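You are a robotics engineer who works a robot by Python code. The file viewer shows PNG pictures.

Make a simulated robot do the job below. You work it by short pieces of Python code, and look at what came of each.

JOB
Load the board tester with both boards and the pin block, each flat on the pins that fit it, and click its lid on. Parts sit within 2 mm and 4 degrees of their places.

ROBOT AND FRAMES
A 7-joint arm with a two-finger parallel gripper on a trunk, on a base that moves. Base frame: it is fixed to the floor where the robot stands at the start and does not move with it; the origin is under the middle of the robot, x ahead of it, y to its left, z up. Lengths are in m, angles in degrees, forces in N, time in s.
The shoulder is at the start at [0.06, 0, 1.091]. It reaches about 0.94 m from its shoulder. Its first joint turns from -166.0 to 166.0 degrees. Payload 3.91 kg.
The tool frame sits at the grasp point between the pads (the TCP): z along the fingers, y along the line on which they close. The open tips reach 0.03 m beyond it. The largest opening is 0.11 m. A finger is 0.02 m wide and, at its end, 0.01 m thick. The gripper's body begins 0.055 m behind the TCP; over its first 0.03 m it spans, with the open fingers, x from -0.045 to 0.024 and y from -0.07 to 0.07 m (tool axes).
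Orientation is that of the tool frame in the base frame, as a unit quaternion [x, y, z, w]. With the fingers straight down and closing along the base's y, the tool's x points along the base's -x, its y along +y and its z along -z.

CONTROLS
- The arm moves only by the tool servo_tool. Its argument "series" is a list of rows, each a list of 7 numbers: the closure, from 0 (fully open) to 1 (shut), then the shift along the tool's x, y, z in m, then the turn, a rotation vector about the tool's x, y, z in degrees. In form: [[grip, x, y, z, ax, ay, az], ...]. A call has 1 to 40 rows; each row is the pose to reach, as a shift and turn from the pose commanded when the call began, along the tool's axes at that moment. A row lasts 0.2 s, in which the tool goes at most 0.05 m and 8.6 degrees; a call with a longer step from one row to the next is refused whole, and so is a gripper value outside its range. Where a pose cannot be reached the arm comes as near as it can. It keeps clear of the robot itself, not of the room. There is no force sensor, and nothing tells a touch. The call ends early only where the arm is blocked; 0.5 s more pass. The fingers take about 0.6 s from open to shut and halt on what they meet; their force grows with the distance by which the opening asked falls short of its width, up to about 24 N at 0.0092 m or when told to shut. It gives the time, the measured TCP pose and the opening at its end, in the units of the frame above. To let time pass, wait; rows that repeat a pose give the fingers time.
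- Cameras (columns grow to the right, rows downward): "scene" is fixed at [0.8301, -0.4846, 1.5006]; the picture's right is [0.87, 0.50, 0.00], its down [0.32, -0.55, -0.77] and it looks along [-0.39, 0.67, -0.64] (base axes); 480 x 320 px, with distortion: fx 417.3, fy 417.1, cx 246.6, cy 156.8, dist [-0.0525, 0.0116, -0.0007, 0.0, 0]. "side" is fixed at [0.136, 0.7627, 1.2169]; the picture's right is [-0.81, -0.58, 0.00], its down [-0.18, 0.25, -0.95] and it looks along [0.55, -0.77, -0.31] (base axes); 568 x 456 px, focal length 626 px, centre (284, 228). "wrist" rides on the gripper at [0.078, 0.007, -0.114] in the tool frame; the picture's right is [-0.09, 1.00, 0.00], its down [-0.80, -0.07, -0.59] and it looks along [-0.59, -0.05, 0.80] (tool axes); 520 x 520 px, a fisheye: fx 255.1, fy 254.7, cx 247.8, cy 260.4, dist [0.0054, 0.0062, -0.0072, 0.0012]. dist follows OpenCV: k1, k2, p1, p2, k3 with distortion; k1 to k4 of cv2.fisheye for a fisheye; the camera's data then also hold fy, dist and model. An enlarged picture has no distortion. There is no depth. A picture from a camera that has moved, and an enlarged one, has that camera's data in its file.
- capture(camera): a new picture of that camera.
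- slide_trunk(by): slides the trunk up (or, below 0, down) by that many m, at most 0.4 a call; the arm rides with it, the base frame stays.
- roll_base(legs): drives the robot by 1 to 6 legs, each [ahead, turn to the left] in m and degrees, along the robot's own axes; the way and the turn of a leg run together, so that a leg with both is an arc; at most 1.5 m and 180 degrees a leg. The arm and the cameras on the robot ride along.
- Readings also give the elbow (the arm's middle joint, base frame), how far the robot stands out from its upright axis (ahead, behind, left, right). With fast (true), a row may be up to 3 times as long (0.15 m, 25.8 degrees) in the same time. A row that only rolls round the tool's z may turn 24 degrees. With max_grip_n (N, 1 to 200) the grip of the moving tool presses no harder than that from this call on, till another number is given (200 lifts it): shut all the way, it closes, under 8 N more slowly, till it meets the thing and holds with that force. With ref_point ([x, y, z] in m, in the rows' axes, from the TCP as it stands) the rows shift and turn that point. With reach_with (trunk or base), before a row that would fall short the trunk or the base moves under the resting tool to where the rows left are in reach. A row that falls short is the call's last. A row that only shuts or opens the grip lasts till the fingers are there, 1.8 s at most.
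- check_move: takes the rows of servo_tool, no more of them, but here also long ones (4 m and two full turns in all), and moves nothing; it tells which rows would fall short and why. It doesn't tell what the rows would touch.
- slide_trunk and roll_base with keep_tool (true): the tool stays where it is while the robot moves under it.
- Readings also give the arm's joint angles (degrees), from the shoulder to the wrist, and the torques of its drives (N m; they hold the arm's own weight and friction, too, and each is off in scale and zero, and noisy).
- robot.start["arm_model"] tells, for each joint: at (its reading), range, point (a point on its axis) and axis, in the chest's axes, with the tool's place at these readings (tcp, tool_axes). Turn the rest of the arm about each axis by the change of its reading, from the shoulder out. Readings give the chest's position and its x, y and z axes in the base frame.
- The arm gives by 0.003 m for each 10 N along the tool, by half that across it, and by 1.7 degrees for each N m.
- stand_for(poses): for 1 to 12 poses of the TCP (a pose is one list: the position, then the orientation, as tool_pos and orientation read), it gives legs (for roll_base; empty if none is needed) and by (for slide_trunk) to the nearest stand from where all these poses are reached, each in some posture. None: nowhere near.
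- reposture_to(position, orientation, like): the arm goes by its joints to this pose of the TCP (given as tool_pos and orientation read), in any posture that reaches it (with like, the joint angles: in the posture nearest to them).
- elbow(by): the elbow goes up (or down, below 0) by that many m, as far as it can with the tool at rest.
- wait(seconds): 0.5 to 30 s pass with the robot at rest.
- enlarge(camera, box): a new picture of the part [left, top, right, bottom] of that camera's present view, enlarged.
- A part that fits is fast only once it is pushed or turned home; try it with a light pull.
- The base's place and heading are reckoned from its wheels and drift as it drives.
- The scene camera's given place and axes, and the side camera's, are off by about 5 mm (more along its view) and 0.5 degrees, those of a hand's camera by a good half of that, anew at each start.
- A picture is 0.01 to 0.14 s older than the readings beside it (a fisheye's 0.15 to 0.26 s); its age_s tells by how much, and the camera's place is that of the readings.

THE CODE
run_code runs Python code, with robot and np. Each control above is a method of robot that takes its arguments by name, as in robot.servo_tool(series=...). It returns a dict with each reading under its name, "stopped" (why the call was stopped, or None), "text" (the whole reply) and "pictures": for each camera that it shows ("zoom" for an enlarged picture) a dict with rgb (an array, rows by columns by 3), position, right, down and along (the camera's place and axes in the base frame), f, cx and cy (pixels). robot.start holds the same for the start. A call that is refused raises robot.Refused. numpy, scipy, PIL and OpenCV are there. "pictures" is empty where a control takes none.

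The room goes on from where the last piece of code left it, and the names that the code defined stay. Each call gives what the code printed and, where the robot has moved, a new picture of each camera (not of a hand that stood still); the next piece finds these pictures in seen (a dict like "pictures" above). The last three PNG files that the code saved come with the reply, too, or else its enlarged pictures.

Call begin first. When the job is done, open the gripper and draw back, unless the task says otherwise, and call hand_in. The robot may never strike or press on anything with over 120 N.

Request:
begin()

```text
The code runs in /workdir/runs/start0.
time: 0.0
tool_pos: [0.4265, -0.2074, 1.1326]
orientation: [0.0, 1.0, 0.001, 0.0]
grip_width: 0.1104
joint angles: [28.6, 8.3, -1.0, 108.7, 0.2, 63.1, -29.7]
joint torques: [0.28, -9.21, 0.32, -5.49, 0.0, 0.05, 0.03]
elbow: [0.1416, -0.0452, 1.4609]
trunk travel left (down, up): [-0.536, 0.074]
robot x, y, heading: [0.0005, -0.0008, -0.0]
stands out: [0.482, 0.25, 0.258, 0.277]
chest position: [-0.0007, 0.0, 1.09]
chest axes: [[1.0, 0.0, 0.0], [0.0, 1.0, 0.0], [0.0, 0.0, 1.0]]
at 0 s; pictures: scene, wrist, side
```

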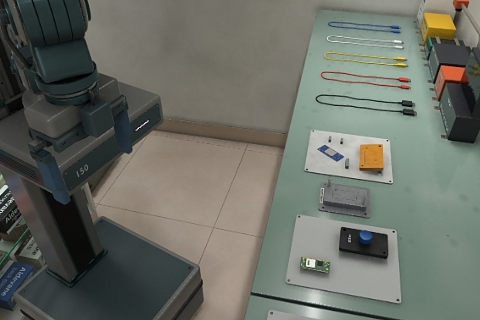

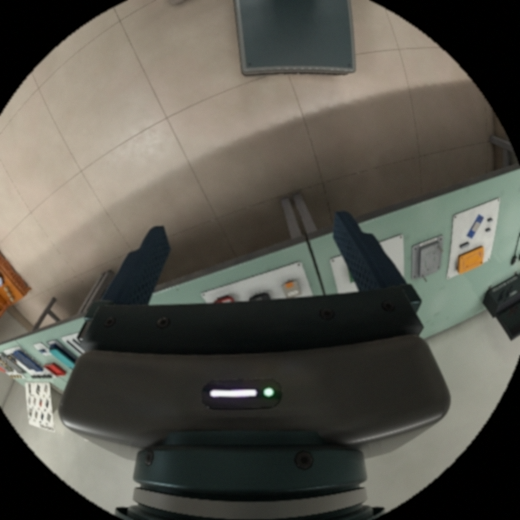

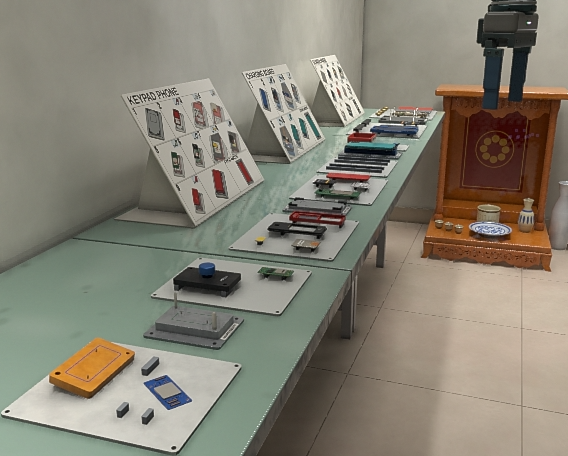

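```python
import json
print({k:(v if k!='pictures' else list(v.keys())) for k,v in robot.start.items()})
from PIL import Image
def save(p,name):
    Image.fromarray(p['rgb']).save(name)
r=robot.enlarge(camera='scene',box=[295,120,405,195]); save(r['pictures']['zoom'],'a.png'); print(r['text'])
print({k:v for k,v in r['pictures']['zoom'].items() if k!='rgb'}, r['pictures']['zoom']['rgb'].shape)
r=robot.enlarge(camera='scene',box=[305,170,385,230]); save(r['pictures']['zoom'],'b.png')
r=robot.enlarge(camera='scene',box=[285,210,405,305]); save(r['pictures']['zoom'],'c.png')
```

```text
{'stopped': None, 'text': 'time: 0.0\ntool_pos: [0.4265, -0.2074, 1.1326]\norientation: [0.0, 1.0, 0.001, 0.0]\ngrip_width: 0.1104\njoint angles: [28.6, 8.3, -1.0, 108.7, 0.2, 63.1, -29.7]\njoint torques: [0.28, -9.21, 0.32, -5.49, 0.0, 0.05, 0.03]\nelbow: [0.1416, -0.0452, 1.4609]\ntrunk travel left (down, up): [-0.536, 0.074]\nrobot x, y, heading: [0.0005, -0.0008, -0.0]\nstands out: [0.482, 0.25, 0.258, 0.277]\nchest position: [-0.0007, 0.0, 1.09]\nchest axes: [[1.0, 0.0, 0.0], [0.0, 1.0, 0.0], [0.0, 0.0, 1.0]]', 'time': 0.0, 'tool_pos': [0.4265, -0.2074, 1.1326], 'orientation': [0.0, 1.0, 0.001, 0.0], 'grip_width': 0.1104, 'joint angles': [28.6, 8.3, -1.0, 108.7, 0.2, 63.1, -29.7], 'joint torques': [0.28, -9.21, 0.32, -5.49, 0.0, 0.05, 0.03], 'elbow': [0.1416, -0.0452, 1.4609], 'trunk travel left (down, up)': [-0.536, 0.074], 'robot x, y, heading': [0.0005, -0.0008, -0.0], 'stands out': [0.482, 0.25, 0.258, 0.277], 'chest position': [-0.0007, 0.0, 1.09], 'chest axes': [[1.0, 0.0, 0.0], [0.0, 1.0, 0.0], [0.0, 0.0, 1.0]], 'pictures': ['scene', 'wrist', 'side'], 'arm_model': {'at': [28.59, 8.26, -0.99, 108.68, 0.16, 63.06, -29.65], 'range': [[-164.0, 164.0], [-84.0, 118.0], [-147.0, 147.0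], [2.0, 147.0], [-164.0, 164.0], [-115.0, 115.0], [-172.0, 172.0]], 'point': [[0.06, 0.0, -0.1599], [0.06, 0.0, 0.0001], [0.0743, -0.0078, 0.1129], [0.1404, -0.0446, 0.3707], [0.2421, -0.1024, 0.3537], [0.4265, -0.2073, 0.2459], [0.4265, -0.2073, 0.1759]], 'axis': [[0.0, 0.0, -1.0], [0.4786, 0.878, 0.0], [0.126, -0.0687, 0.9896], [0.4936, 0.8697, -0.0025], [0.7748, -0.441, -0.453], [0.4947, 0.8691, 0.0], [0.0001, -0.0001, -1.0]], 'slides': [False, False, False, False, False, False, False], 'tcp': [0.4265, -0.2074, 0.0409], 'tool_axes': [[-1.0, -0.0001, -0.0001], [-0.0001, 1.0, -0.0001], [0.0001, -0.0001, -1.0]]}}
4.23 times; it has an f, cx and cy of its own
{'position': array([ 0.8301, -0.4846,  1.5006]), 'right': array([0.8654, 0.5012, 0.    ]), 'down': array([ 0.3183, -0.5497, -0.7724]), 'along': array([-0.3871,  0.6684, -0.6352]), 'f': 1766.0, 'cx': -200.3, 'cy': 156.9, 'age_s': 0.022} (320, 480, 3)
at 0 s; pictures: a.png, b.png, c.png
```

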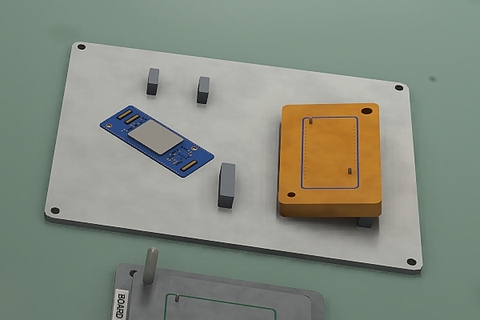

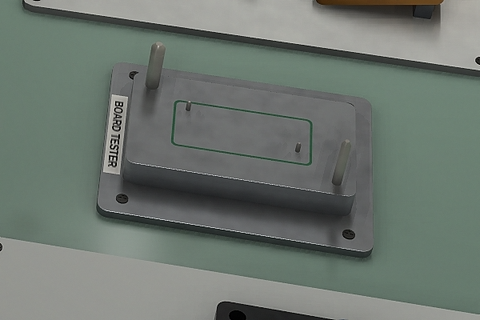

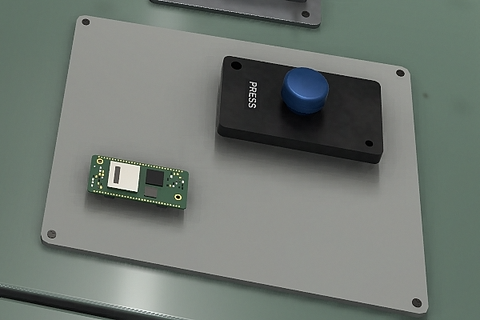

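```python
r=robot.enlarge(camera='side',box=[30,325,210,440]); save(r['pictures']['zoom'],'a.png'); print(r['text'])
print({k:v for k,v in r['pictures']['zoom'].items() if k!='rgb'}, r['pictures']['zoom']['rgb'].shape)
r=robot.enlarge(camera='side',box=[135,275,255,360]); save(r['pictures']['zoom'],'b.png')
r=robot.enlarge(camera='side',box=[160,240,310,320]); save(r['pictures']['zoom'],'c.png')
for c in ['scene','side','wrist']:
    print(c,{k:v for k,v in robot.start['pictures'][c].items() if k!='rgb'})
```

```text
3.16 times; it has an f, cx and cy of its own
{'position': array([0.136 , 0.7627, 1.2169]), 'right': array([-0.8126, -0.5829,  0.    ]), 'down': array([-0.1818,  0.2535, -0.9501]), 'along': array([ 0.5538, -0.772 , -0.312 ]), 'f': 1976.7, 'cx': 801.5, 'cy': -259.5, 'age_s': 0.047} (456, 568, 3)
scene {'position': array([ 0.8301, -0.4846,  1.5006]), 'right': array([0.8654, 0.5012, 0.    ]), 'down': array([ 0.3183, -0.5497, -0.7724]), 'along': array([-0.3871,  0.6684, -0.6352]), 'f': 417.3, 'cx': 246.6, 'cy': 156.8, 'fy': 417.1, 'dist': array([-0.0525,  0.0116, -0.0007,  0.    ,  0.    ]), 'model': 'radial', 'age_s': 0.022}
side {'position': array([0.136 , 0.7627, 1.2169]), 'right': array([-0.8126, -0.5829,  0.    ]), 'down': array([-0.1818,  0.2535, -0.9501]), 'along': array([ 0.5538, -0.772 , -0.312 ]), 'f': 626.4, 'cx': 284.0, 'cy': 228.0, 'age_s': 0.047}
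wrist {'position': array([ 0.3489, -0.1999,  1.2452]), 'right': array([9.000e-02, 9.959e-01, 2.000e-04]), 'down': array([ 0.8013, -0.0726,  0.5939]), 'along': array([ 0.5915, -0.0532, -0.8045]), 'f': 255.1, 'cx': 247.8, 'cy': 260.4, 'fy': 254.7, 'dist': array([ 0.0054,  0.0062, -0.0072,  0.0012]), 'model': 'fisheye', 'age_s': 0.226}
at 0 s; pictures: a.png, b.png, c.png
```

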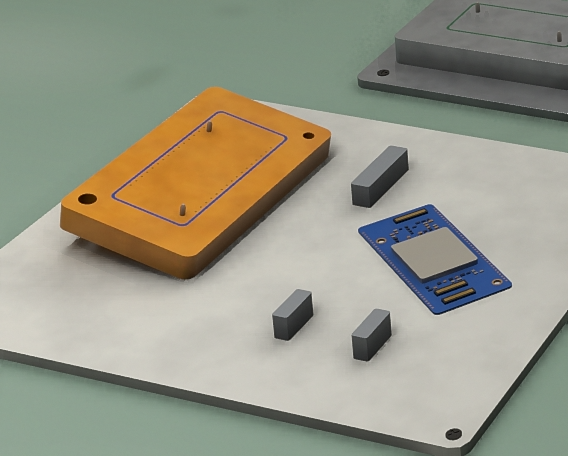

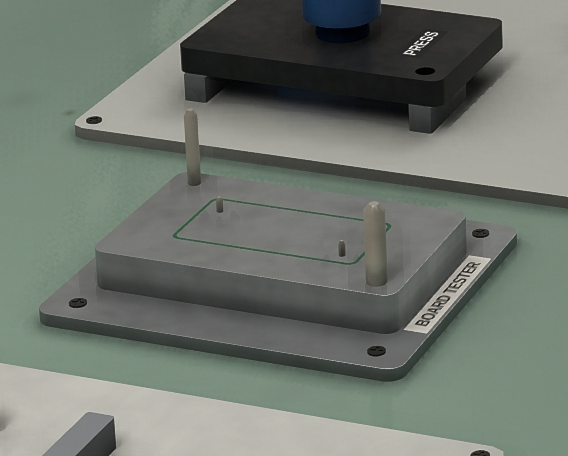

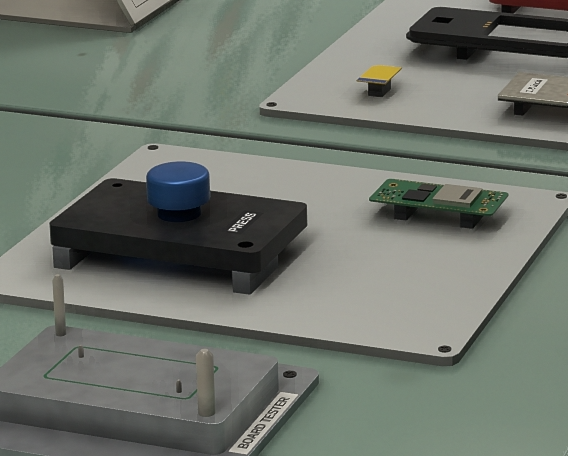

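```python
lib = r'''
import numpy as np, cv2
from PIL import Image, ImageDraw
from scipy.spatial.transform import Rotation as Rot
from scipy.optimize import least_squares
def save(p,name):
    Image.fromarray(p['rgb'] if isinstance(p,dict) else p).save(name)
def camR(p):
    R=np.array([p['right'],p['down'],p['along']],float).T
    u,s,vt=np.linalg.svd(R); return u@vt
def ray(p,uv):
    uv=np.array(uv,float).reshape(-1,1,2)
    K=np.array([[p['f'],0,p['cx']],[0,p.get('fy',p['f']),p['cy']],[0,0,1.]])
    m=p.get('model')
    if m=='fisheye': n=cv2.fisheye.undistortPoints(uv,K,np.array(p['dist'],float)).reshape(-1,2)
    elif m=='radial': n=cv2.undistortPoints(uv,K,np.array(p['dist'],float)).reshape(-1,2)
    else: n=(uv.reshape(-1,2)-[p['cx'],p['cy']])/p['f']
    d=np.c_[n,np.ones(len(n))]@camR(p).T
    d/=np.linalg.norm(d,axis=1,keepdims=True)
    return d[0] if len(d)==1 else d
def proj(p,X):
    X=np.array(X,float); one=X.ndim==1; X=X.reshape(-1,3)
    c=(X-np.array(p['position']))@camR(p)
    m=p.get('model'); fx=p['f']; fy=p.get('fy',fx)
    if m=='fisheye':
        r=np.hypot(c[:,0],c[:,1]); th=np.arctan2(r,c[:,2]); k=p['dist']
        td=th*(1+k[0]*th**2+k[1]*th**4+k[2]*th**6+k[3]*th**8)
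        s=td/np.maximum(r,1e-12); x=c[:,0]*s; y=c[:,1]*s
    else:
        x=c[:,0]/c[:,2]; y=c[:,1]/c[:,2]
        if m=='radial':
            k1,k2,p1,p2,k3=p['dist']; r2=x*x+y*y; g=1+k1*r2+k2*r2*r2+k3*r2**3
            x,y=x*g+2*p1*x*y+p2*(r2+2*x*x), y*g+p1*(r2+2*y*y)+2*p2*x*y
    o=np.c_[fx*x+p['cx'],fy*y+p['cy']]
    return o[0] if one else o
def onz(p,uv,z):
    d=ray(p,uv); o=np.array(p['position'])
    if d.ndim==1: return o+d*(z-o[2])/d[2]
    return o+d*((z-o[2])/d[:,2:3])
def tri(obs):
    A=np.zeros((3,3));b=np.zeros(3);L=[]
    for p,uv in obs:
        d=ray(p,uv);o=np.array(p['position']);M=np.eye(3)-np.outer(d,d);A+=M;b+=M@o;L.append((M,o))
    X=np.linalg.solve(A,b)
    return X,[round(float(np.linalg.norm(M@(X-o)))*1000,2) for M,o in L]
'''
open('lib.py','w').write(lib); exec(lib)
np.set_printoptions(precision=4,suppress=True,linewidth=160)
Z={}
Z['sa']=robot.enlarge(camera='scene',box=[295,120,405,195])['pictures']['zoom']
Z['sb']=robot.enlarge(camera='scene',box=[305,170,385,230])['pictures']['zoom']
Z['sc']=robot.enlarge(camera='scene',box=[285,210,405,305])['pictures']['zoom']
Z['da']=robot.enlarge(camera='side',box=[30,325,210,440])['pictures']['zoom']
Z['db']=robot.enlarge(camera='side',box=[135,275,255,360])['pictures']['zoom']
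Z['dc']=robot.enlarge(camera='side',box=[160,240,310,320])['pictures']['zoom']
pts={'thick post top':('sb',(158,44),'db',(374,203)),
'thick post base':('sb',(152,85),'db',(376,282)),
'thin post top':('sb',(346,141),'db',(191,110)),
'thin post base':('sb',(337,183),'db',(194,183)),
'pinA top':('sb',(189,102),'db',(342,241)),
'pinB top':('sb',(298,143),'db',(220,198)),
'block big':('sa',(367,111),'da',(87,199)),
'block small':('sa',(291,194),'da',(308,135)),
'block pin1':('sa',(311,118),'da',(183,206)),
'block pin2':('sa',(350,169),'da',(209,123)),
'blue h1':('sa',(108,126),'da',(497,282)),
'blue h2':('sa',(194,151),'da',(381,241)),
'tray screw':('sa',(81,47),'da',(453,434)),
'lid big':('sc',(236,66),'dc',(245,244)),
'lid small':('sc',(369,143),'dc',(117,184)),
'knob':('sc',(306,85),'dc',(178,171)),
'green h1':('sc',(100,161),'dc',(485,208)),
'green h2':('sc',(178,197),'dc',(393,185)),
}
P0={}
for k,(a,ua,b,ub) in pts.items():
    X,e=tri([(Z[a],ua),(Z[b],ub)]);P0[k]=X;print(k,X,e)
save(Z['sa'],'a.png')
```

```text
thick post top [0.6415 0.2164 0.8599] [1.54, 1.54]
thick post base [0.6419 0.2165 0.8357] [1.6, 1.6]
thin post top [0.7293 0.1995 0.8591] [2.2, 2.2]
thin post base [0.73   0.1993 0.8351] [2.15, 2.15]
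pinA top [0.6607 0.2097 0.8401] [1.77, 1.77]
pinB top [0.7092 0.2091 0.8398] [2.04, 2.04]
block big [0.7033 0.4113 0.8447] [2.88, 2.88]
block small [0.6862 0.3253 0.836 ] [2.27, 2.27]
block pin1 [0.6755 0.3918 0.8419] [2.76, 2.76]
block pin2 [0.7107 0.3519 0.8455] [2.56, 2.56]
blue h1 [0.5671 0.3446 0.8262] [1.36, 1.36]
blue h2 [0.6208 0.3488 0.8251] [1.73, 1.73]
tray screw [0.5204 0.4121 0.8267] [1.36, 1.36]
lid big [0.7202 0.1048 0.8404] [1.49, 1.49]
lid small [0.8078 0.0872 0.8404] [2.1, 2.1]
knob [0.7643 0.0951 0.8587] [1.7, 1.7]
green h1 [0.6745 0.0028 0.8324] [1.23, 1.23]
green h2 [0.7236 0.0028 0.8315] [1.23, 1.23]
at 0 s; pictures: a.png
```

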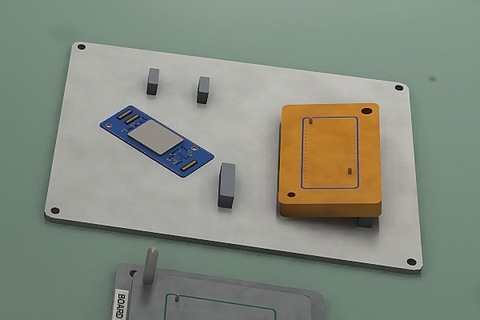

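```python
S=robot.start['pictures']
for uv in [(250,295),(270,215),(290,130),(318,12),(246,318)]:
    print(uv,onz(S['scene'],uv,0.82))
for uv in [(245,452),(300,345),(352,272),(400,190)]:
    print(uv,onz(S['side'],uv,0.82))
# robot base corners
for uv in [(200,265),(125,320),(100,218),(15,292)]:
    print(uv,onz(S['scene'],uv,0.25))
r=robot.enlarge(camera='side',box=[40,330,140,410]); save(r['pictures']['zoom'],'a.png')
r=robot.enlarge(camera='scene',box=[335,135,405,181]); save(r['pictures']['zoom'],'b.png')
r=robot.enlarge(camera='side',box=[105,350,200,426]); save(r['pictures']['zoom'],'c.png')
```

```text
(250, 295) [ 0.6213 -0.1117  0.82  ]
(270, 215) [0.5608 0.083  0.82  ]
(290, 130) [0.4611 0.394  0.82  ]
(318, 12) [0.1792 1.2802 0.82  ]
(246, 318) [ 0.638 -0.155  0.82 ]
(245, 452) [0.4645 0.3699 0.82  ]
(300, 345) [0.5407 0.163  0.82  ]
(352, 272) [ 0.6106 -0.094   0.82  ]
(400, 190) [ 0.7826 -0.6345  0.82  ]
(200, 265) [0.2303 0.2164 0.25  ]
(125, 320) [ 0.1442 -0.0827  0.25  ]
(100, 218) [-0.2484  0.1989  0.25  ]
(15, 292) [-0.2535 -0.2009  0.25  ]
at 0 s; pictures: a.png, b.png, c.png
```

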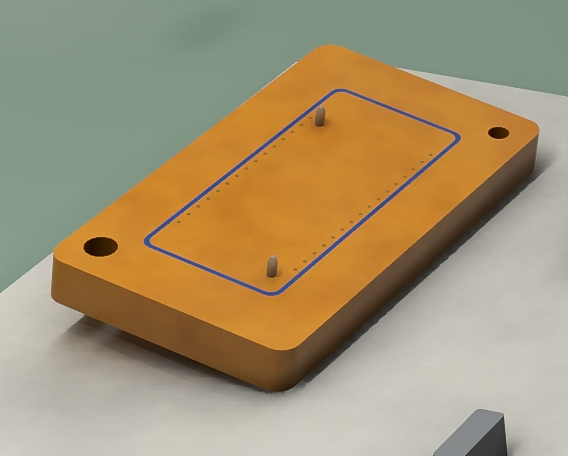

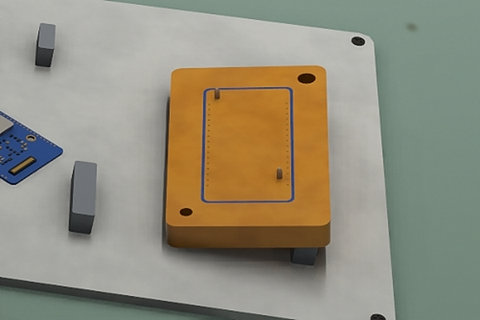

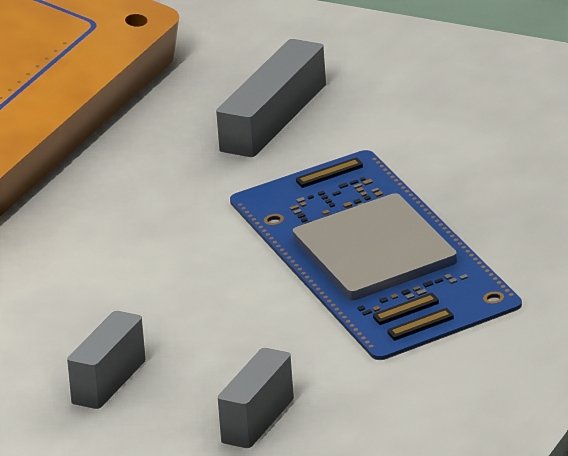

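```python
r=robot.roll_base(legs=[[0,17.6],[0.16,0]]); print(r['text'])
```

```text
time: 2.7
tool_pos: [0.6254, -0.0216, 1.131]
orientation: [-0.152, 0.988, 0.0, 0.0]
grip_width: 0.1104
joint angles: [28.6, 8.3, -1.0, 108.7, 0.2, 63.0, -29.7]
joint torques: [0.22, -9.43, 0.5, -5.3, 0.03, 0.1, 0.05]
elbow: [0.302, 0.0458, 1.4598]
trunk travel left (down, up): [-0.536, 0.074]
robot x, y, heading: [0.159, 0.0472, 17.2]
stands out: [0.482, 0.259, 0.258, 0.278]
chest position: [0.1549, 0.0487, 1.0902]
chest axes: [[0.9539, 0.3001, -0.0005], [-0.3001, 0.9539, 0.0], [0.0005, 0.0002, 1.0]]
at 3 s; pictures: scene, wrist, side
```

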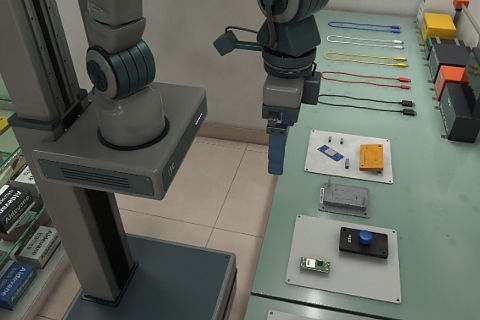

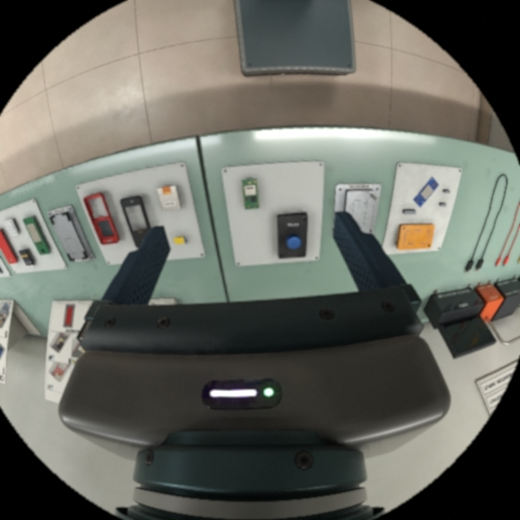

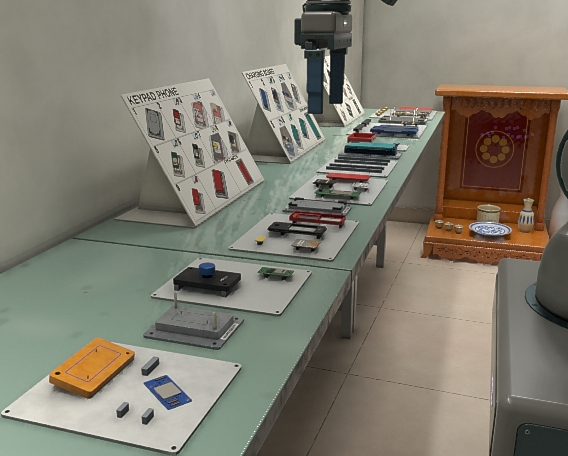

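```python
lib2 = r'''
def Rdown(yaw):
    a=np.radians(yaw); c,s=np.cos(a),np.sin(a)
    return np.array([[-c,-s,0],[-s,c,0],[0,0,-1.]]).T
ST={'grip':0.0}
def upd(r):
    ST['p']=np.array(r['tool_pos']); ST['R']=Rot.from_quat(r['orientation']).as_matrix(); ST['r']=r; ST['w']=r['grip_width']
    return r
def sync():
    ST['cp']=ST['p'].copy(); ST['cR']=ST['R'].copy()
def yawof(R): return np.degrees(np.arctan2(-R[0,1],R[1,1]))
def status(tag=''):
    r=ST['r']; e=(ST['p']-ST['cp'])*1000; er=Rot.from_matrix(ST['R']@ST['cR'].T).as_rotvec(degrees=True)
    print(tag,'t',r['time'],'p',ST['p'],'yaw %.2f'%yawof(ST['R']),'w',ST['w'],'meas-cmd mm',e.round(2),'deg',er.round(2),'stopped',r['stopped'])
def path(way,step=0.03,astep=6.,hold=0,quiet=False,**kw):
    # way: list of (pos,R,grip)
    p0,R0=ST['cp'],ST['cR']; rows=[]; pp,RR,gg=p0,R0,ST['grip']; poses=[]
    for p,R,g in way:
        p=pp if p is None else np.array(p,float); R=RR if R is None else R; g=gg if g is None else g
        rv=Rot.from_matrix(RR.T@R).as_rotvec()
        n=max(1,int(np.ceil(np.linalg.norm(p-pp)/step-1e-9)),int(np.ceil(np.degrees(np.linalg.norm(rv))/astep-1e-9)))
        for i in range(1,n+1):
            t=i/n; poses.append((pp+(p-pp)*t,RR@Rot.from_rotvec(rv*t).as_matrix(),g))
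        pp,RR,gg=p,R,g
    poses+= [poses[-1]]*hold
    while poses:
        ch,poses=poses[:40],poses[40:]
        p0,R0=ST['cp'],ST['cR']
        rows=[[float(g)]+list(map(float,R0.T@(p-p0)))+list(map(float,Rot.from_matrix(R0.T@R).as_rotvec(degrees=True))) for p,R,g in ch]
        r=upd(robot.servo_tool(series=rows,**kw))
        ST['cp'],ST['cR'],ST['grip']=ch[-1]
        if r['stopped']:
            print('STOPPED',r['text']); sync(); break
    if not quiet: status()
    return r
def go(p=None,R=None,g=None,**kw): return path([(p,R,g)],**kw)
def gw(w): return float(np.clip(1-w/0.11,0,1))
def zoomat(cam,base,X,size):
    uv=proj(base,X); h=size/2
    H,W=base['rgb'].shape[:2]
    hv=h*H/W
    box=[int(round(uv[0]-h)),int(round(uv[1]-hv)),int(round(uv[0]-h))+int(size),int(round(uv[1]-hv))+int(round(2*hv))]
    return robot.enlarge(camera=cam,box=box)['pictures']['zoom']
def cap(cam='wrist'):
    return robot.capture(camera=cam)['pictures'][cam]
def info(p): print({k:v for k,v in p.items() if k!='rgb'},p['rgb'].shape)
'''
open('lib2.py','w').write(lib2); exec(lib2)
upd(r); sync()
HD=17.6
ea=np.array([np.cos(np.radians(HD)),np.sin(np.radians(HD)),0]); el=np.array([-ea[1],ea[0],0]); ez=np.array([0,0,1.])
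TC=np.array([0.686,0.208,0.835])
r=go(TC+0.03*ea+ez*0.12,Rdown(HD))
print(r['text']); print(r['pictures'].keys())
w=cap(); info(w)
z=zoomat('wrist',w,TC,170); info(z); save(z,'a.png')
```

```text
t 5.3 p [0.7131 0.2175 0.9554] yaw 17.49 w 0.1104 meas-cmd mm [-1.5   0.43  0.4 ] deg [-0.13  0.1  -0.11] stopped None
time: 5.3
tool_pos: [0.7131, 0.2175, 0.9554]
orientation: [-0.152, 0.988, -0.001, -0.001]
grip_width: 0.1104
joint angles: [4.1, 35.1, 4.6, 99.9, -3.9, 45.2, 2.5]
joint torques: [0.32, -14.72, 0.99, -4.46, 0.11, 0.03, -0.02]
elbow: [0.455, 0.1261, 1.3765]
joints allow a turn about the tool's z of: [220.0, -220.0]
trunk travel left (down, up): [-0.536, 0.074]
robot x, y, heading: [0.159, 0.0473, 17.2]
stands out: [0.631, 0.259, 0.258, 0.258]
chest position: [0.1544, 0.0485, 1.0902]
chest axes: [[0.9538, 0.3004, 0.0002], [-0.3004, 0.9538, 0.0], [-0.0002, 0.0, 1.0]]
dict_keys([])
{'position': array([0.6376, 0.2009, 1.0696]), 'right': array([-0.214 ,  0.9768, -0.0005]), 'down': array([0.7863, 0.1726, 0.5932]), 'along': array([ 0.5795,  0.1265, -0.805 ]), 'f': 255.1, 'cx': 247.8, 'cy': 260.4, 'fy': 254.7, 'dist': array([ 0.0054,  0.0062, -0.0072,  0.0012]), 'model': 'fisheye', 'age_s': 0.238} (520, 520, 3)
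{'position': array([0.6376, 0.2009, 1.0696]), 'right': array([-0.214 ,  0.9768, -0.0005]), 'down': array([0.7863, 0.1726, 0.5932]), 'along': array([ 0.5795,  0.1265, -0.805 ]), 'f': 572.1, 'cx': 272.1, 'cy': 574.8, 'age_s': 0.238} (520, 520, 3)
at 5 s; pictures: scene, wrist, side, a.png
```

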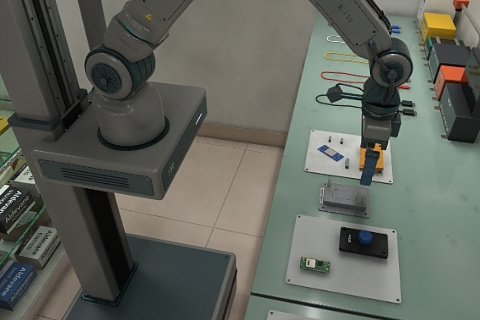

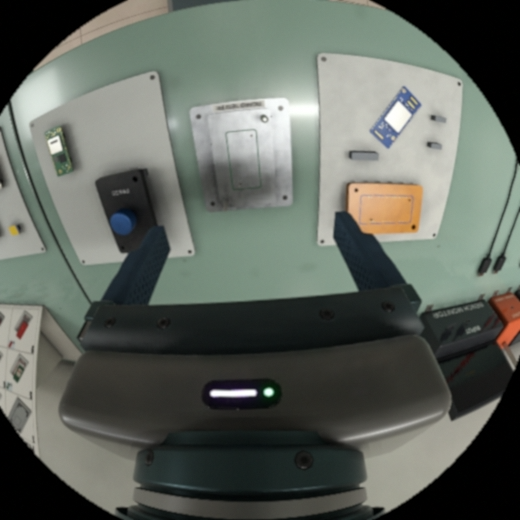

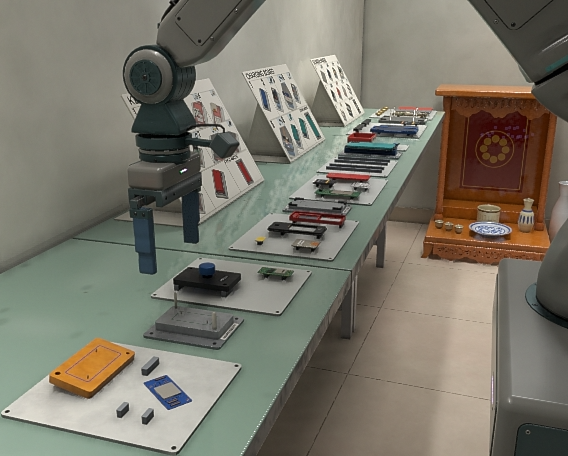

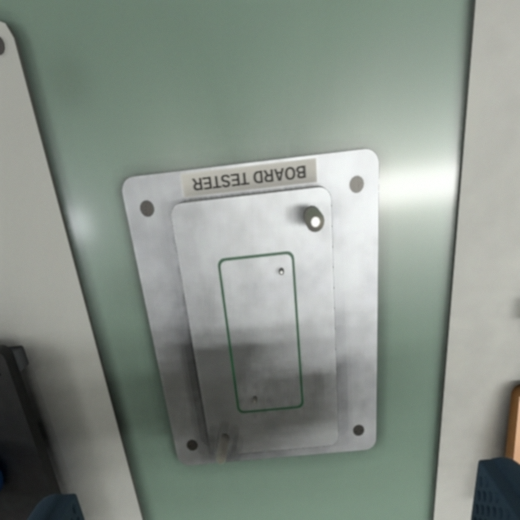

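```python
import time
lib3 = r'''
def frame(o,yaw):
    a=np.radians(yaw); c,s=np.cos(a),np.sin(a)
    T=np.eye(4); T[:3,:3]=[[c,-s,0],[s,c,0],[0,0,1]]; T[:3,3]=o; return T
def tf(T,X): return np.array(X,float)@T[:3,:3].T+T[:3,3]
def ortho(p,T,hx,hy,res=0.0001,z=0.0,c=(0,0)):
    # picture of plane z of frame T; column = +x, row = -y
    xs=c[0]+np.arange(-round(hx/res),round(hx/res)+1)*res; ys=c[1]-np.arange(-round(hy/res),round(hy/res)+1)*res
    X,Y=np.meshgrid(xs,ys); P=tf(T,np.c_[X.ravel(),Y.ravel(),np.full(X.size,z)])
    uv=proj(p,P).reshape(*X.shape,2).astype(np.float32)
    im=cv2.remap(p['rgb'],uv[...,0],uv[...,1],cv2.INTER_CUBIC,borderMode=cv2.BORDER_CONSTANT)
    H,W=p['rgb'].shape[:2]
    ok=(uv[...,0]>=2)&(uv[...,0]<=W-3)&(uv[...,1]>=2)&(uv[...,1]<=H-3)
    return im,ok,xs,ys
def mosaic(ps,T,hx,hy,res=0.0001,z=0.0,c=(0,0)):
    out=None
    for p in sorted(ps,key=lambda p:p['f']):
        im,ok,xs,ys=ortho(p,T,hx,hy,res,z,c)
        if out is None: out=im.copy()
        else: out[ok]=im[ok]
    return out,xs,ys
def gridded(im,xs,ys,stepmm=10):
    I=Image.fromarray(im); d=ImageDraw.Draw(I); res=xs[1]-xs[0]
    for v in np.arange(np.ceil(xs[0]*1000/stepmm)*stepmm,xs[-1]*1000,stepmm):
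        u=(v/1000-xs[0])/res; d.line([(u,0),(u,10)],fill=(255,0,0)); d.text((u+2,10),'%g'%v,fill=(255,0,0))
    for v in np.arange(np.ceil(ys[-1]*1000/stepmm)*stepmm,ys[0]*1000,stepmm):
        u=(ys[0]-v/1000)/res; d.line([(0,u),(10,u)],fill=(255,0,0)); d.text((12,u-5),'%g'%v,fill=(255,0,0))
    return np.array(I)
def zbox(cam,base,Xs,pad=4,minsize=60):
    uv=proj(base,np.array(Xs).reshape(-1,3)); lo=uv.min(0)-pad; hi=uv.max(0)+pad
    H,W=base['rgb'].shape[:2]; c=(lo+hi)/2; s=max(hi[0]-lo[0],(hi[1]-lo[1])*W/H,minsize); sv=s*H/W
    box=[max(0,int(c[0]-s/2)),max(0,int(c[1]-sv/2)),min(W,int(c[0]+s/2)),min(H,int(c[1]+sv/2))]
    return robot.enlarge(camera=cam,box=box)['pictures']['zoom']
'''
open('lib3.py','w').write(lib3); exec(lib3)
t0=time.time()
TT=frame(TC,11.5)
zs=[zoomat('wrist',w,tf(TT,[dx,0,0]),80) for dx in (-0.04,0,0.04)]
print(time.time()-t0,[z['f'] for z in zs])
im,xs,ys=mosaic([w,z]+zs,TT,0.075,0.055,0.000125)
save(gridded(im,xs,ys),'a.png'); save(zs[0],'b.png')
```

```text
4.346973896026611 [1092.6, 1330.0, 1500.9]
at 5 s; pictures: a.png, b.png
```

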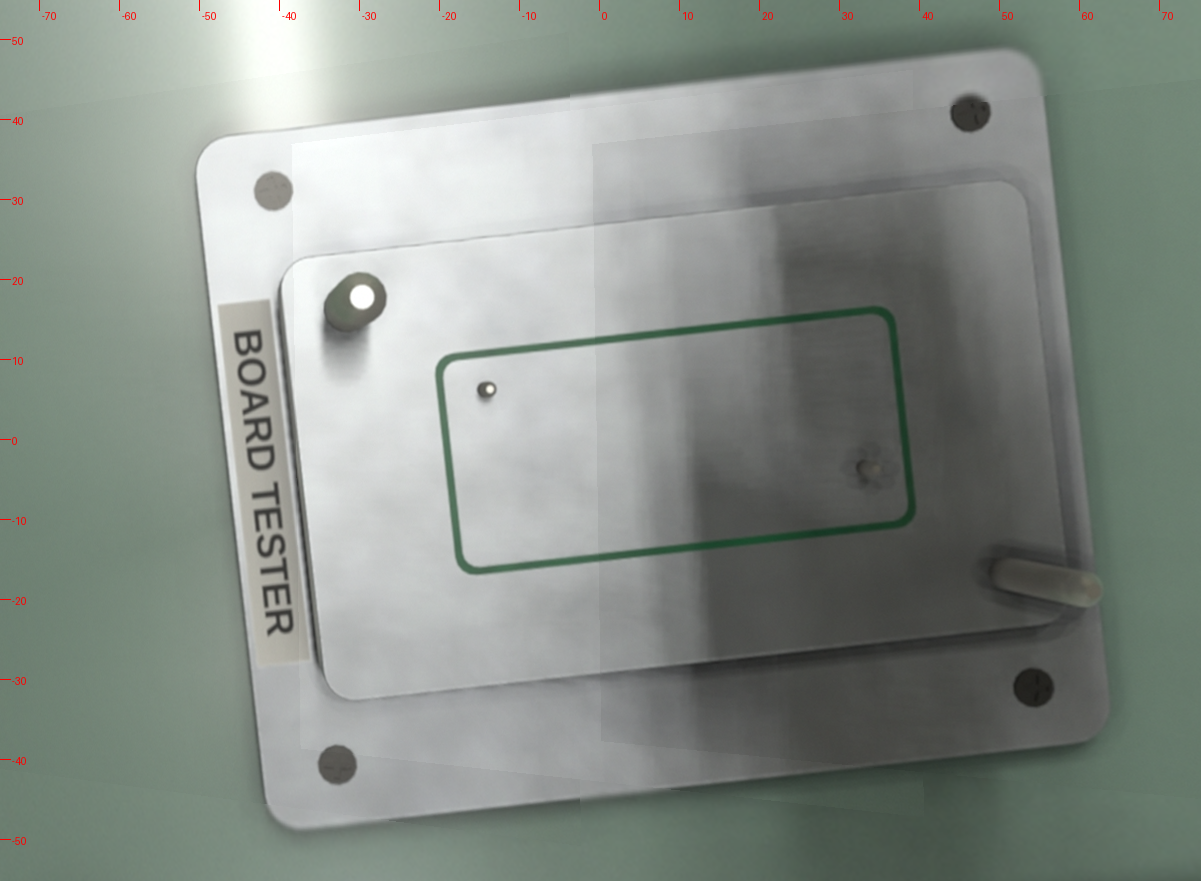

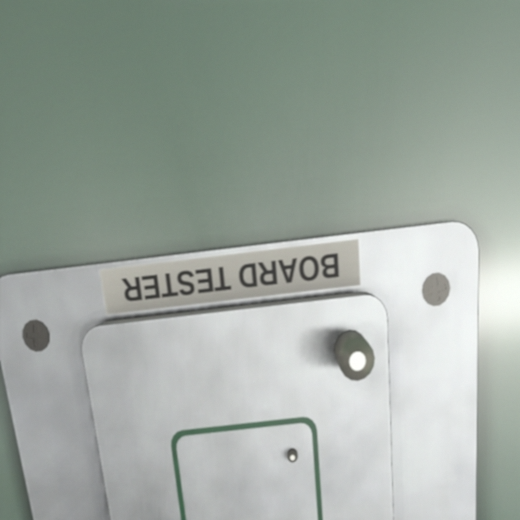

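```python
import pickle
scr={}
for k,xy in {'t1':(-40.8,31.2),'t2':(46.3,40.9),'t3':(54.2,-30.9),'t4':(-32.8,-40.5)}.items():
    X=tf(TT,[xy[0]/1000,xy[1]/1000,0]); scr[k]=onz(w,proj(w,X),0.826)
for k,uv in {'a1':(323,59),'a2':(460,83),'a3':(436,234),'a4':(324,242),'b1':(153,76),'b2':(36,124),'b3':(85,260),'b4':(190,252)}.items():
    scr[k]=onz(w,uv,0.824)
for k in scr: print(k,scr[k])
def offaxis(p,X):
    d=np.array(X)-p['position']; return np.degrees(np.arccos(d@p['along']/np.linalg.norm(d)))
def look(Xs,size=80,maxoff=55,margin=14):
    w=cap(); zs=[]
    todo=[np.array(X) for X in Xs if offaxis(w,X)<maxoff]
    todo=[X for X in todo if size/2<proj(w,X)[0]<520-size/2 and size/2<proj(w,X)[1]<310]
    while todo:
        uv=np.array([proj(w,X) for X in todo]); grp=[0]
        for i in np.argsort(np.linalg.norm(uv-uv[0],axis=1))[1:]:
            g=uv[grp+[i]]
            if (g.max(0)-g.min(0)).max()<size-2*margin: grp.append(i)
        g=uv[grp]; c=(g.max(0)+g.min(0))/2
        l,t=int(c[0]-size/2),int(c[1]-size/2)
        try: zs.append(robot.enlarge(camera='wrist',box=[l,t,l+size,t+size])['pictures']['zoom'])
        except robot.Refused as e: print('refused',e)
        todo=[X for i,X in enumerate(todo) if i not in grp]
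    return {'w':w,'zs':zs,'p':ST['p'].copy(),'R':ST['R'].copy(),'cp':ST['cp'].copy(),'cR':ST['cR'].copy(),'gw':ST['w'],'j':ST['r']['joint angles'],'chest':ST['r']['chest position']}
def Rtilt(yaw,pitch=0,roll=0):
    return Rdown(yaw)@Rot.from_euler('yx',[pitch,roll],degrees=True).as_matrix()
TC=tf(TT,[0.0095,0,0])
V=[]
t0=time.time()
V.append(look(list(scr.values())))
for (da,dl,dz,yaw,pit,rol) in [(0.0,0,0.085,0,0,0),(-0.04,0,0.10,0,0,0),(0,0,0.09,45,0,0),(0,0,0.09,90,0,0)]:
    go(TC+da*ea+dl*el+dz*ez,Rtilt(HD+yaw,pit,rol),hold=2)
    V.append(look(list(scr.values()))); print(len(V[-1]['zs']),time.time()-t0)
```

```text
t1 [0.6399 0.2316 0.826 ]
t2 [0.7265 0.2595 0.826 ]
t3 [0.7494 0.1881 0.826 ]
t4 [0.6629 0.1603 0.826 ]
a1 [0.5815 0.2572 0.824 ]
a2 [0.5293 0.4143 0.824 ]
a3 [0.717  0.4773 0.824 ]
a4 [0.7691 0.3208 0.824 ]
b1 [0.628  0.1099 0.824 ]
b2 [ 0.6777 -0.0367  0.824 ]
b3 [0.862  0.0193 0.824 ]
b4 [0.817  0.1698 0.824 ]
 t 6.3 p [0.6929 0.2095 0.92  ] yaw 17.49 w 0.1104 meas-cmd mm [-2.41 -0.39  0.  ] deg [ 0.    0.   -0.11] stopped None
7 21.410806894302368
 t 7.3 p [0.6565 0.199  0.9348] yaw 17.49 w 0.1104 meas-cmd mm [-0.68  1.2  -0.2 ] deg [ 0.    0.   -0.11] stopped None
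8 35.617485761642456
 t 9.3 p [0.6956 0.2098 0.9263] yaw 62.67 w 0.1104 meas-cmd mm [ 0.29 -0.09  1.3 ] deg [-0.16  0.04  0.07] stopped None
9 51.599629163742065
 t 11.4 p [0.6935 0.2112 0.9259] yaw 107.66 w 0.1104 meas-cmd mm [-1.81  1.31  0.9 ] deg [-0.35  0.11  0.06] stopped None
6 63.30487656593323
at 11 s; pictures: scene, wrist, side, 068_zoom.png, 069_zoom.png, 070_zoom.png
```

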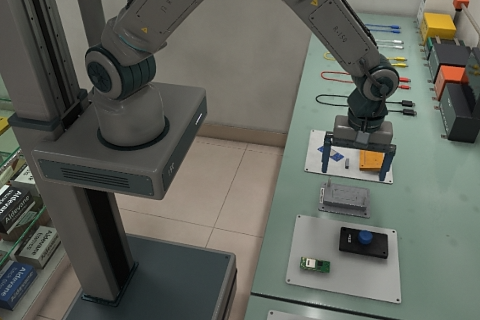

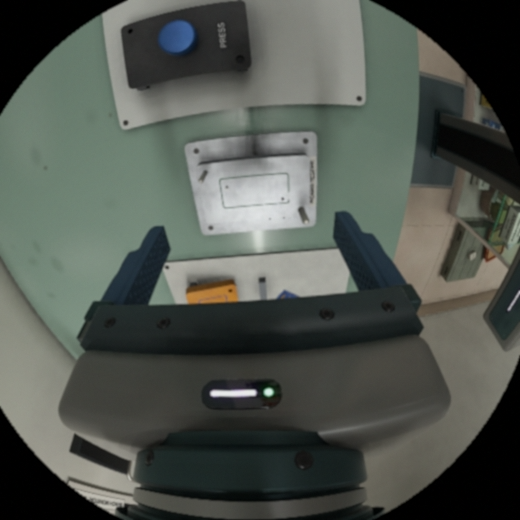

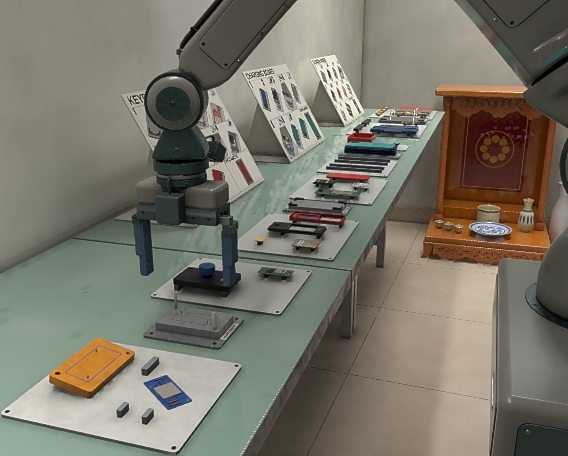

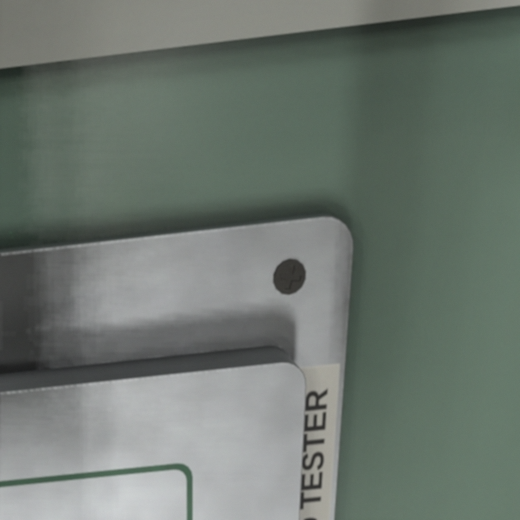

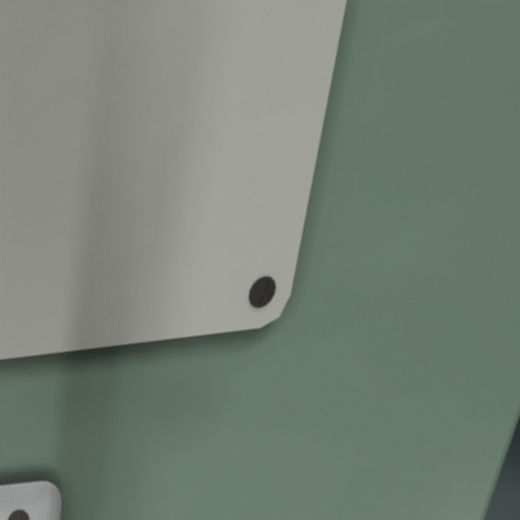

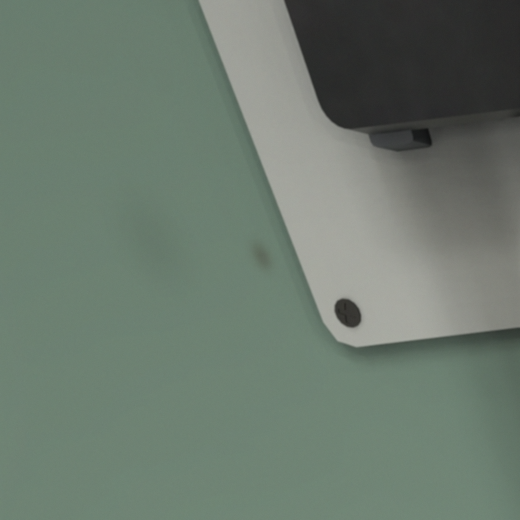

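```python
t0=time.time()
for (da,dl,dz,yaw,pit,rol) in [(0,0,0.10,0,20,0),(0,0,0.10,-45,0,0),(0,0,0.09,-90,0,0),(0,0,0.11,-30,0,18),(0,0,0.11,0,-20,0),(0,0,0.11,20,0,-18),(0.02,0,0.075,0,0,0)]:
    go(TC+da*ea+dl*el+dz*ez,Rtilt(HD+yaw,pit,rol),hold=2)
    V.append(look(list(scr.values()))); print(len(V[-1]['zs']),time.time()-t0)
save(V[-1]['w'],'a.png')
```

```text
t 15.1 p [0.6944 0.2108 0.9351] yaw 17.77 w 0.1104 meas-cmd mm [-0.91  0.91  0.1 ] deg [ 0.02 -0.29  0.17] stopped None
7 15.326692819595337
 t 17.4 p [0.6943 0.2101 0.9355] yaw -27.41 w 0.1104 meas-cmd mm [-1.01  0.21  0.5 ] deg [ 0.14  0.08 -0.01] stopped None
8 31.39081358909607
 t 19.5 p [0.6932 0.2104 0.926 ] yaw -72.18 w 0.1104 meas-cmd mm [-2.11  0.51  1.  ] deg [-0.23 -0.12  0.22] stopped None
6 43.43832445144653
 t 22.2 p [0.6946 0.2116 0.946 ] yaw -12.34 w 0.1104 meas-cmd mm [-0.71  1.71  1.  ] deg [-0.06 -0.08  0.09] stopped None
9 61.279547452926636
 t 24.5 p [0.695  0.2114 0.9462] yaw 17.63 w 0.1104 meas-cmd mm [-0.31  1.51  1.2 ] deg [-0.04 -0.17  0.03] stopped None
7 72.79022884368896
 t 26.1 p [0.6938 0.2101 0.9456] yaw 37.47 w 0.1104 meas-cmd mm [-1.51  0.21  0.6 ] deg [ 0.11  0.01 -0.15] stopped None
7 83.68536758422852
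 t 27.7 p [0.7124 0.2148 0.9106] yaw 17.36 w 0.1104 meas-cmd mm [-1.97 -1.14  0.6 ] deg [-0.1  -0.13 -0.24] stopped None
8 97.26595067977905
at 28 s; pictures: scene, wrist, side, a.png
```

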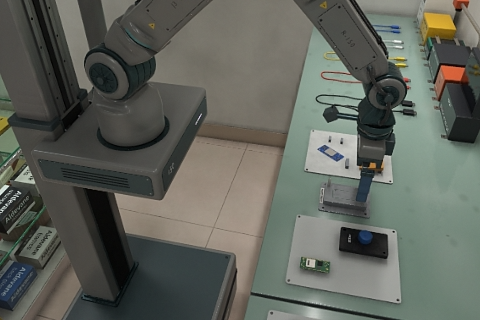

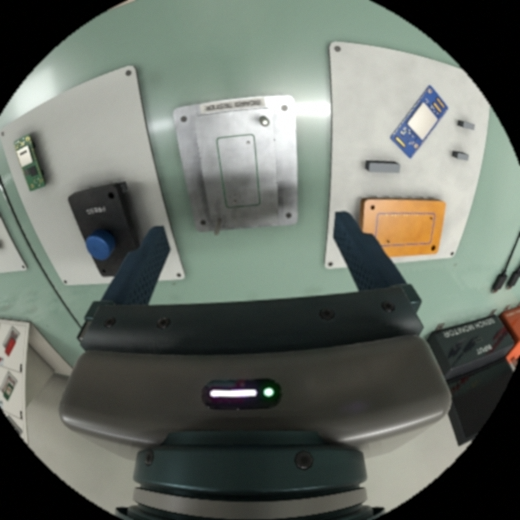

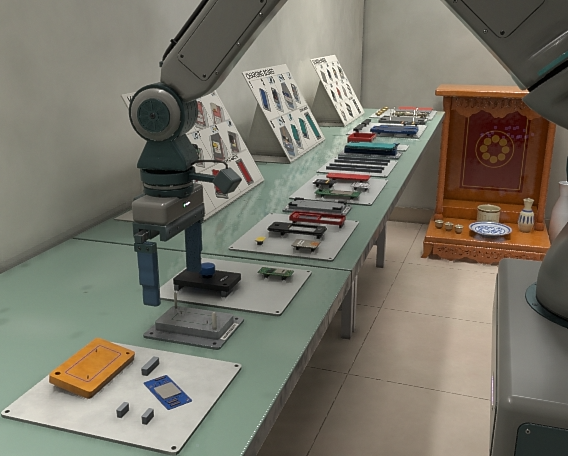

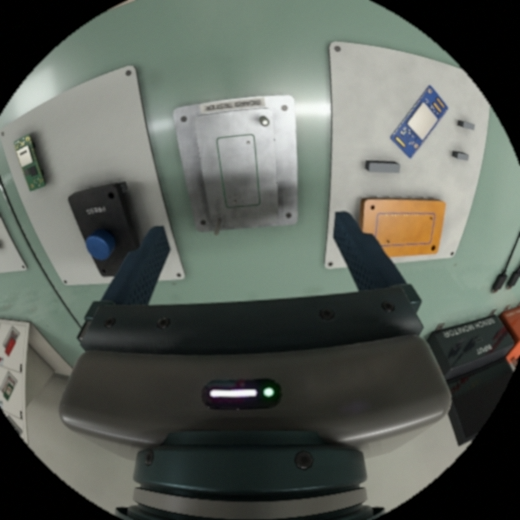

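```python
lib4=r'''
from scipy import ndimage as ndi
def gray(im): return im.astype(np.float32).mean(2)
def circle_refine(g,c,r,sign=1,band=8,n=72,arc=None):
    # sign=+1: brighter outside
    g=ndi.gaussian_filter(g,1.0); c=np.array(c,float)
    for it in range(3):
        a=np.linspace(0,2*np.pi,n,endpoint=False) if arc is None else np.radians(np.linspace(arc[0],arc[1],n))
        rr=r+np.arange(-band,band+.01,0.25)
        xs=c[0]+np.cos(a)[:,None]*rr; ys=c[1]+np.sin(a)[:,None]*rr
        pr=ndi.map_coordinates(g,[ys,xs],order=1,mode='nearest'); d=sign*np.gradient(pr,axis=1)
        d=ndi.gaussian_filter1d(d,2,axis=1); i=d.argmax(1); s=d.max(1)
        P=np.c_[c[0]+np.cos(a)*rr[i],c[1]+np.sin(a)*rr[i]]
        f=least_squares(lambda x:np.linalg.norm(P-x[:2],axis=1)-x[2],[c[0],c[1],r],loss='cauchy',f_scale=0.7)
        c=f.x[:2]; r=f.x[2]; band=max(3,band*0.6)
    e=np.abs(np.linalg.norm(P-c,axis=1)-r)
    return c,r,float(np.mean(e<1.2)),float(np.median(s))
def finddisc(p,X,rad,search=0.008,res=0.0001,T=None,sign=1,chan=None):
    T=frame(X,0) if T is None else T
    h=search+rad*1.6
    im,ok,xs,ys=ortho(p,T,h,h,res); g=gray(im) if chan is None else chan(im)
    if ok.mean()<0.3: return None
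    g[~ok]=np.median(g[ok]); r=rad/res; m=int(r*1.45)
    yy,xx=np.mgrid[-m:m+1,-m:m+1]; t=sign*np.clip(np.hypot(xx,yy)-r,-1,1).astype(np.float32)
    sc=cv2.matchTemplate(g,t,cv2.TM_CCOEFF_NORMED); j,i=np.unravel_index(sc.argmax(),sc.shape)
    c,r2,inl,s=circle_refine(g,(i+m,j+m),r,sign,band=max(4,r*0.3))
    ci,cj=int(round(c[0])),int(round(c[1])); k=int(r)+2
    if ci-k<0 or cj-k<0 or not ok[cj-k:cj+k,ci-k:ci+k].all(): return None
    Xn=tf(T,[xs[0]+c[0]*res,ys[0]-c[1]*res,0])
    return dict(X=Xn,uv=proj(p,Xn),r=r2*res,score=float(sc.max()),inl=inl,p=p)
def bestpic(ps,X):
    b=None
    for p in ps:
        if (np.array(X)-p['position'])@p['along']<=0: continue
        uv=proj(p,X); H,W=p['rgb'].shape[:2]; m=min(uv[0],uv[1],W-uv[0],H-uv[1])
        if m>20 and (b is None or m>b[0]): b=(m,p)
    return None if b is None else b[1]
def camray(p,uv): return ray(p,uv)@camR(p)
'''
open('lib4.py','w').write(lib4); exec(lib4)
def detect(v,marks,search=0.008,rad=0.0024,thr=0.75):
    o={}
    for k,X in marks.items():
        p=bestpic(v['zs'],X)
        if p is None: continue
        d=finddisc(p,X,rad,search)
        if d and d['score']>thr and d['inl']>0.7 and abs(d['r']/rad-1)<0.15: o[k]=d
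    return o
for v in V:
    v['obs']=detect(v,scr)
    print({k:(round(d['r']*1000,2),round(d['score'],2),round(d['inl'],2)) for k,d in v['obs'].items()})
# nominal hand-eye
hs=[(v['R'].T@(v['w']['position']-v['p']),Rot.from_matrix(v['R'].T@camR(v['w'])).as_rotvec(degrees=True)) for v in V]
for h in hs: print(h)
```

```text
{'t1': (np.float64(2.51), 0.97, 1.0), 't2': (np.float64(2.57), 0.94, 1.0), 't3': (np.float64(2.58), 0.93, 0.97), 't4': (np.float64(2.51), 0.97, 1.0), 'a1': (np.float64(2.61), 0.91, 1.0), 'a4': (np.float64(2.62), 0.92, 0.93), 'b1': (np.float64(2.58), 0.93, 1.0), 'b3': (np.float64(2.62), 0.92, 0.71), 'b4': (np.float64(2.61), 0.92, 0.99)}
{'t1': (np.float64(2.59), 0.93, 1.0), 't2': (np.float64(2.65), 0.9, 0.93), 't3': (np.float64(2.65), 0.9, 0.97), 't4': (np.float64(2.58), 0.94, 1.0), 'a1': (np.float64(2.68), 0.86, 1.0), 'a4': (np.float64(2.71), 0.88, 0.78), 'b1': (np.float64(2.66), 0.87, 1.0), 'b4': (np.float64(2.7), 0.88, 0.78)}
{'t1': (np.float64(2.57), 0.92, 1.0), 't2': (np.float64(2.64), 0.91, 0.88), 't3': (np.float64(2.65), 0.9, 0.9), 't4': (np.float64(2.58), 0.94, 1.0), 'a4': (np.float64(2.69), 0.9, 0.81), 'b1': (np.float64(2.66), 0.87, 1.0), 'b4': (np.float64(2.7), 0.89, 0.79)}
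{'t1': (np.float64(2.64), 0.89, 0.97), 't2': (np.float64(2.64), 0.9, 0.9), 't3': (np.float64(2.6), 0.92, 1.0), 't4': (np.float64(2.54), 0.94, 1.0), 'a1': (np.float64(2.66), 0.89, 1.0), 'a4': (np.float64(2.68), 0.89, 0.88), 'b1': (np.float64(2.56), 0.94, 1.0), 'b4': (np.float64(2.64), 0.91, 0.9)}
{'t2': (np.float64(2.63), 0.91, 0.94), 't3': (np.float64(2.56), 0.95, 1.0), 't4': (np.float64(2.56), 0.95, 1.0), 'a4': (np.float64(2.66), 0.88, 0.78), 'b1': (np.float64(2.59), 0.93, 1.0), 'b4': (np.float64(2.59), 0.93, 1.0)}
{'t1': (np.float64(2.52), 0.96, 1.0), 't2': (np.float64(2.56), 0.94, 1.0), 't3': (np.float64(2.57), 0.93, 1.0), 't4': (np.float64(2.53), 0.96, 1.0), 'a1': (np.float64(2.61), 0.92, 1.0), 'b1': (np.float64(2.6), 0.92, 1.0)}
{'t1': (np.float64(2.52), 0.96, 1.0), 't2': (np.float64(2.59), 0.92, 1.0), 't3': (np.float64(2.63), 0.89, 0.94), 't4': (np.float64(2.63), 0.9, 0.92), 'a1': (np.float64(2.56), 0.94, 1.0), 'b1': (np.float64(2.67), 0.83, 0.94), 'b4': (np.float64(2.68), 0.75, 0.85)}
{}
{'t1': (np.float64(2.57), 0.94, 1.0), 't2': (np.float64(2.59), 0.92, 1.0), 't3': (np.float64(2.65), 0.87, 0.93), 't4': (np.float64(2.64), 0.89, 0.92), 'a1': (np.float64(2.57), 0.94, 1.0), 'a4': (np.float64(2.62), 0.92, 1.0), 'b4': (np.float64(2.68), 0.9, 0.86)}
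{'t1': (np.float64(2.59), 0.93, 1.0), 't2': (np.float64(2.68), 0.89, 0.86), 't3': (np.float64(2.68), 0.88, 0.86), 't4': (np.float64(2.6), 0.92, 1.0), 'a4': (np.float64(2.73), 0.88, 0.71), 'b1': (np.float64(2.62), 0.92, 1.0), 'b4': (np.float64(2.72), 0.88, 0.72)}
{'t1': (np.float64(2.63), 0.91, 1.0), 't2': (np.float64(2.63), 0.91, 0.92), 't3': (np.float64(2.57), 0.83, 1.0), 't4': (np.float64(2.53), 0.96, 1.0), 'a1': (np.float64(2.68), 0.88, 1.0), 'a4': (np.float64(2.69), 0.9, 0.81), 'b1': (np.float64(2.53), 0.95, 1.0)}
{'t1': (np.float64(2.59), 0.93, 1.0), 't2': (np.float64(2.64), 0.9, 0.99), 't3': (np.float64(2.65), 0.89, 0.97), 't4': (np.float64(2.59), 0.93, 1.0), 'a1': (np.float64(2.64), 0.9, 0.99), 'a4': (np.float64(2.72), 0.87, 0.79), 'b1': (np.float64(2.64), 0.81, 0.97), 'b4': (np.float64(2.72), 0.87, 0.82)}
(array([ 0.0773,  0.0067, -0.114 ]), array([-27.6732, -30.148 ,  91.5988]))
(array([ 0.0771,  0.0075, -0.1165]), array([-27.564 , -30.1756,  91.5611]))
(array([ 0.0779,  0.0061, -0.1149]), array([-27.558 , -30.2922,  91.4549]))
(array([ 0.0801,  0.0068, -0.1137]), array([-27.7058, -29.9442,  91.5658]))
(array([ 0.0796,  0.0077, -0.1138]), array([-27.5699, -30.2394,  91.4524]))
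(array([ 0.0783,  0.0056, -0.1145]), array([-27.5038, -30.2106,  91.5098]))
(array([ 0.0761,  0.0063, -0.1146]), array([-27.5303, -30.2183,  91.5049]))
(array([ 0.076 ,  0.0069, -0.1135]), array([-27.6112, -30.3032,  91.5318]))
(array([ 0.0763,  0.0041, -0.115 ]), array([-27.4107, -29.9463,  91.5506]))
(array([ 0.0789,  0.0048, -0.1156]), array([-27.6694, -30.3053,  91.3678]))
(array([ 0.0778,  0.0053, -0.1157]), array([-27.422 , -30.0966,  91.6013]))
(array([ 0.0768,  0.0057, -0.1161]), array([-27.6654, -30.0941,  91.4125]))
at 28 s; pictures: none, as the robot has not moved
```

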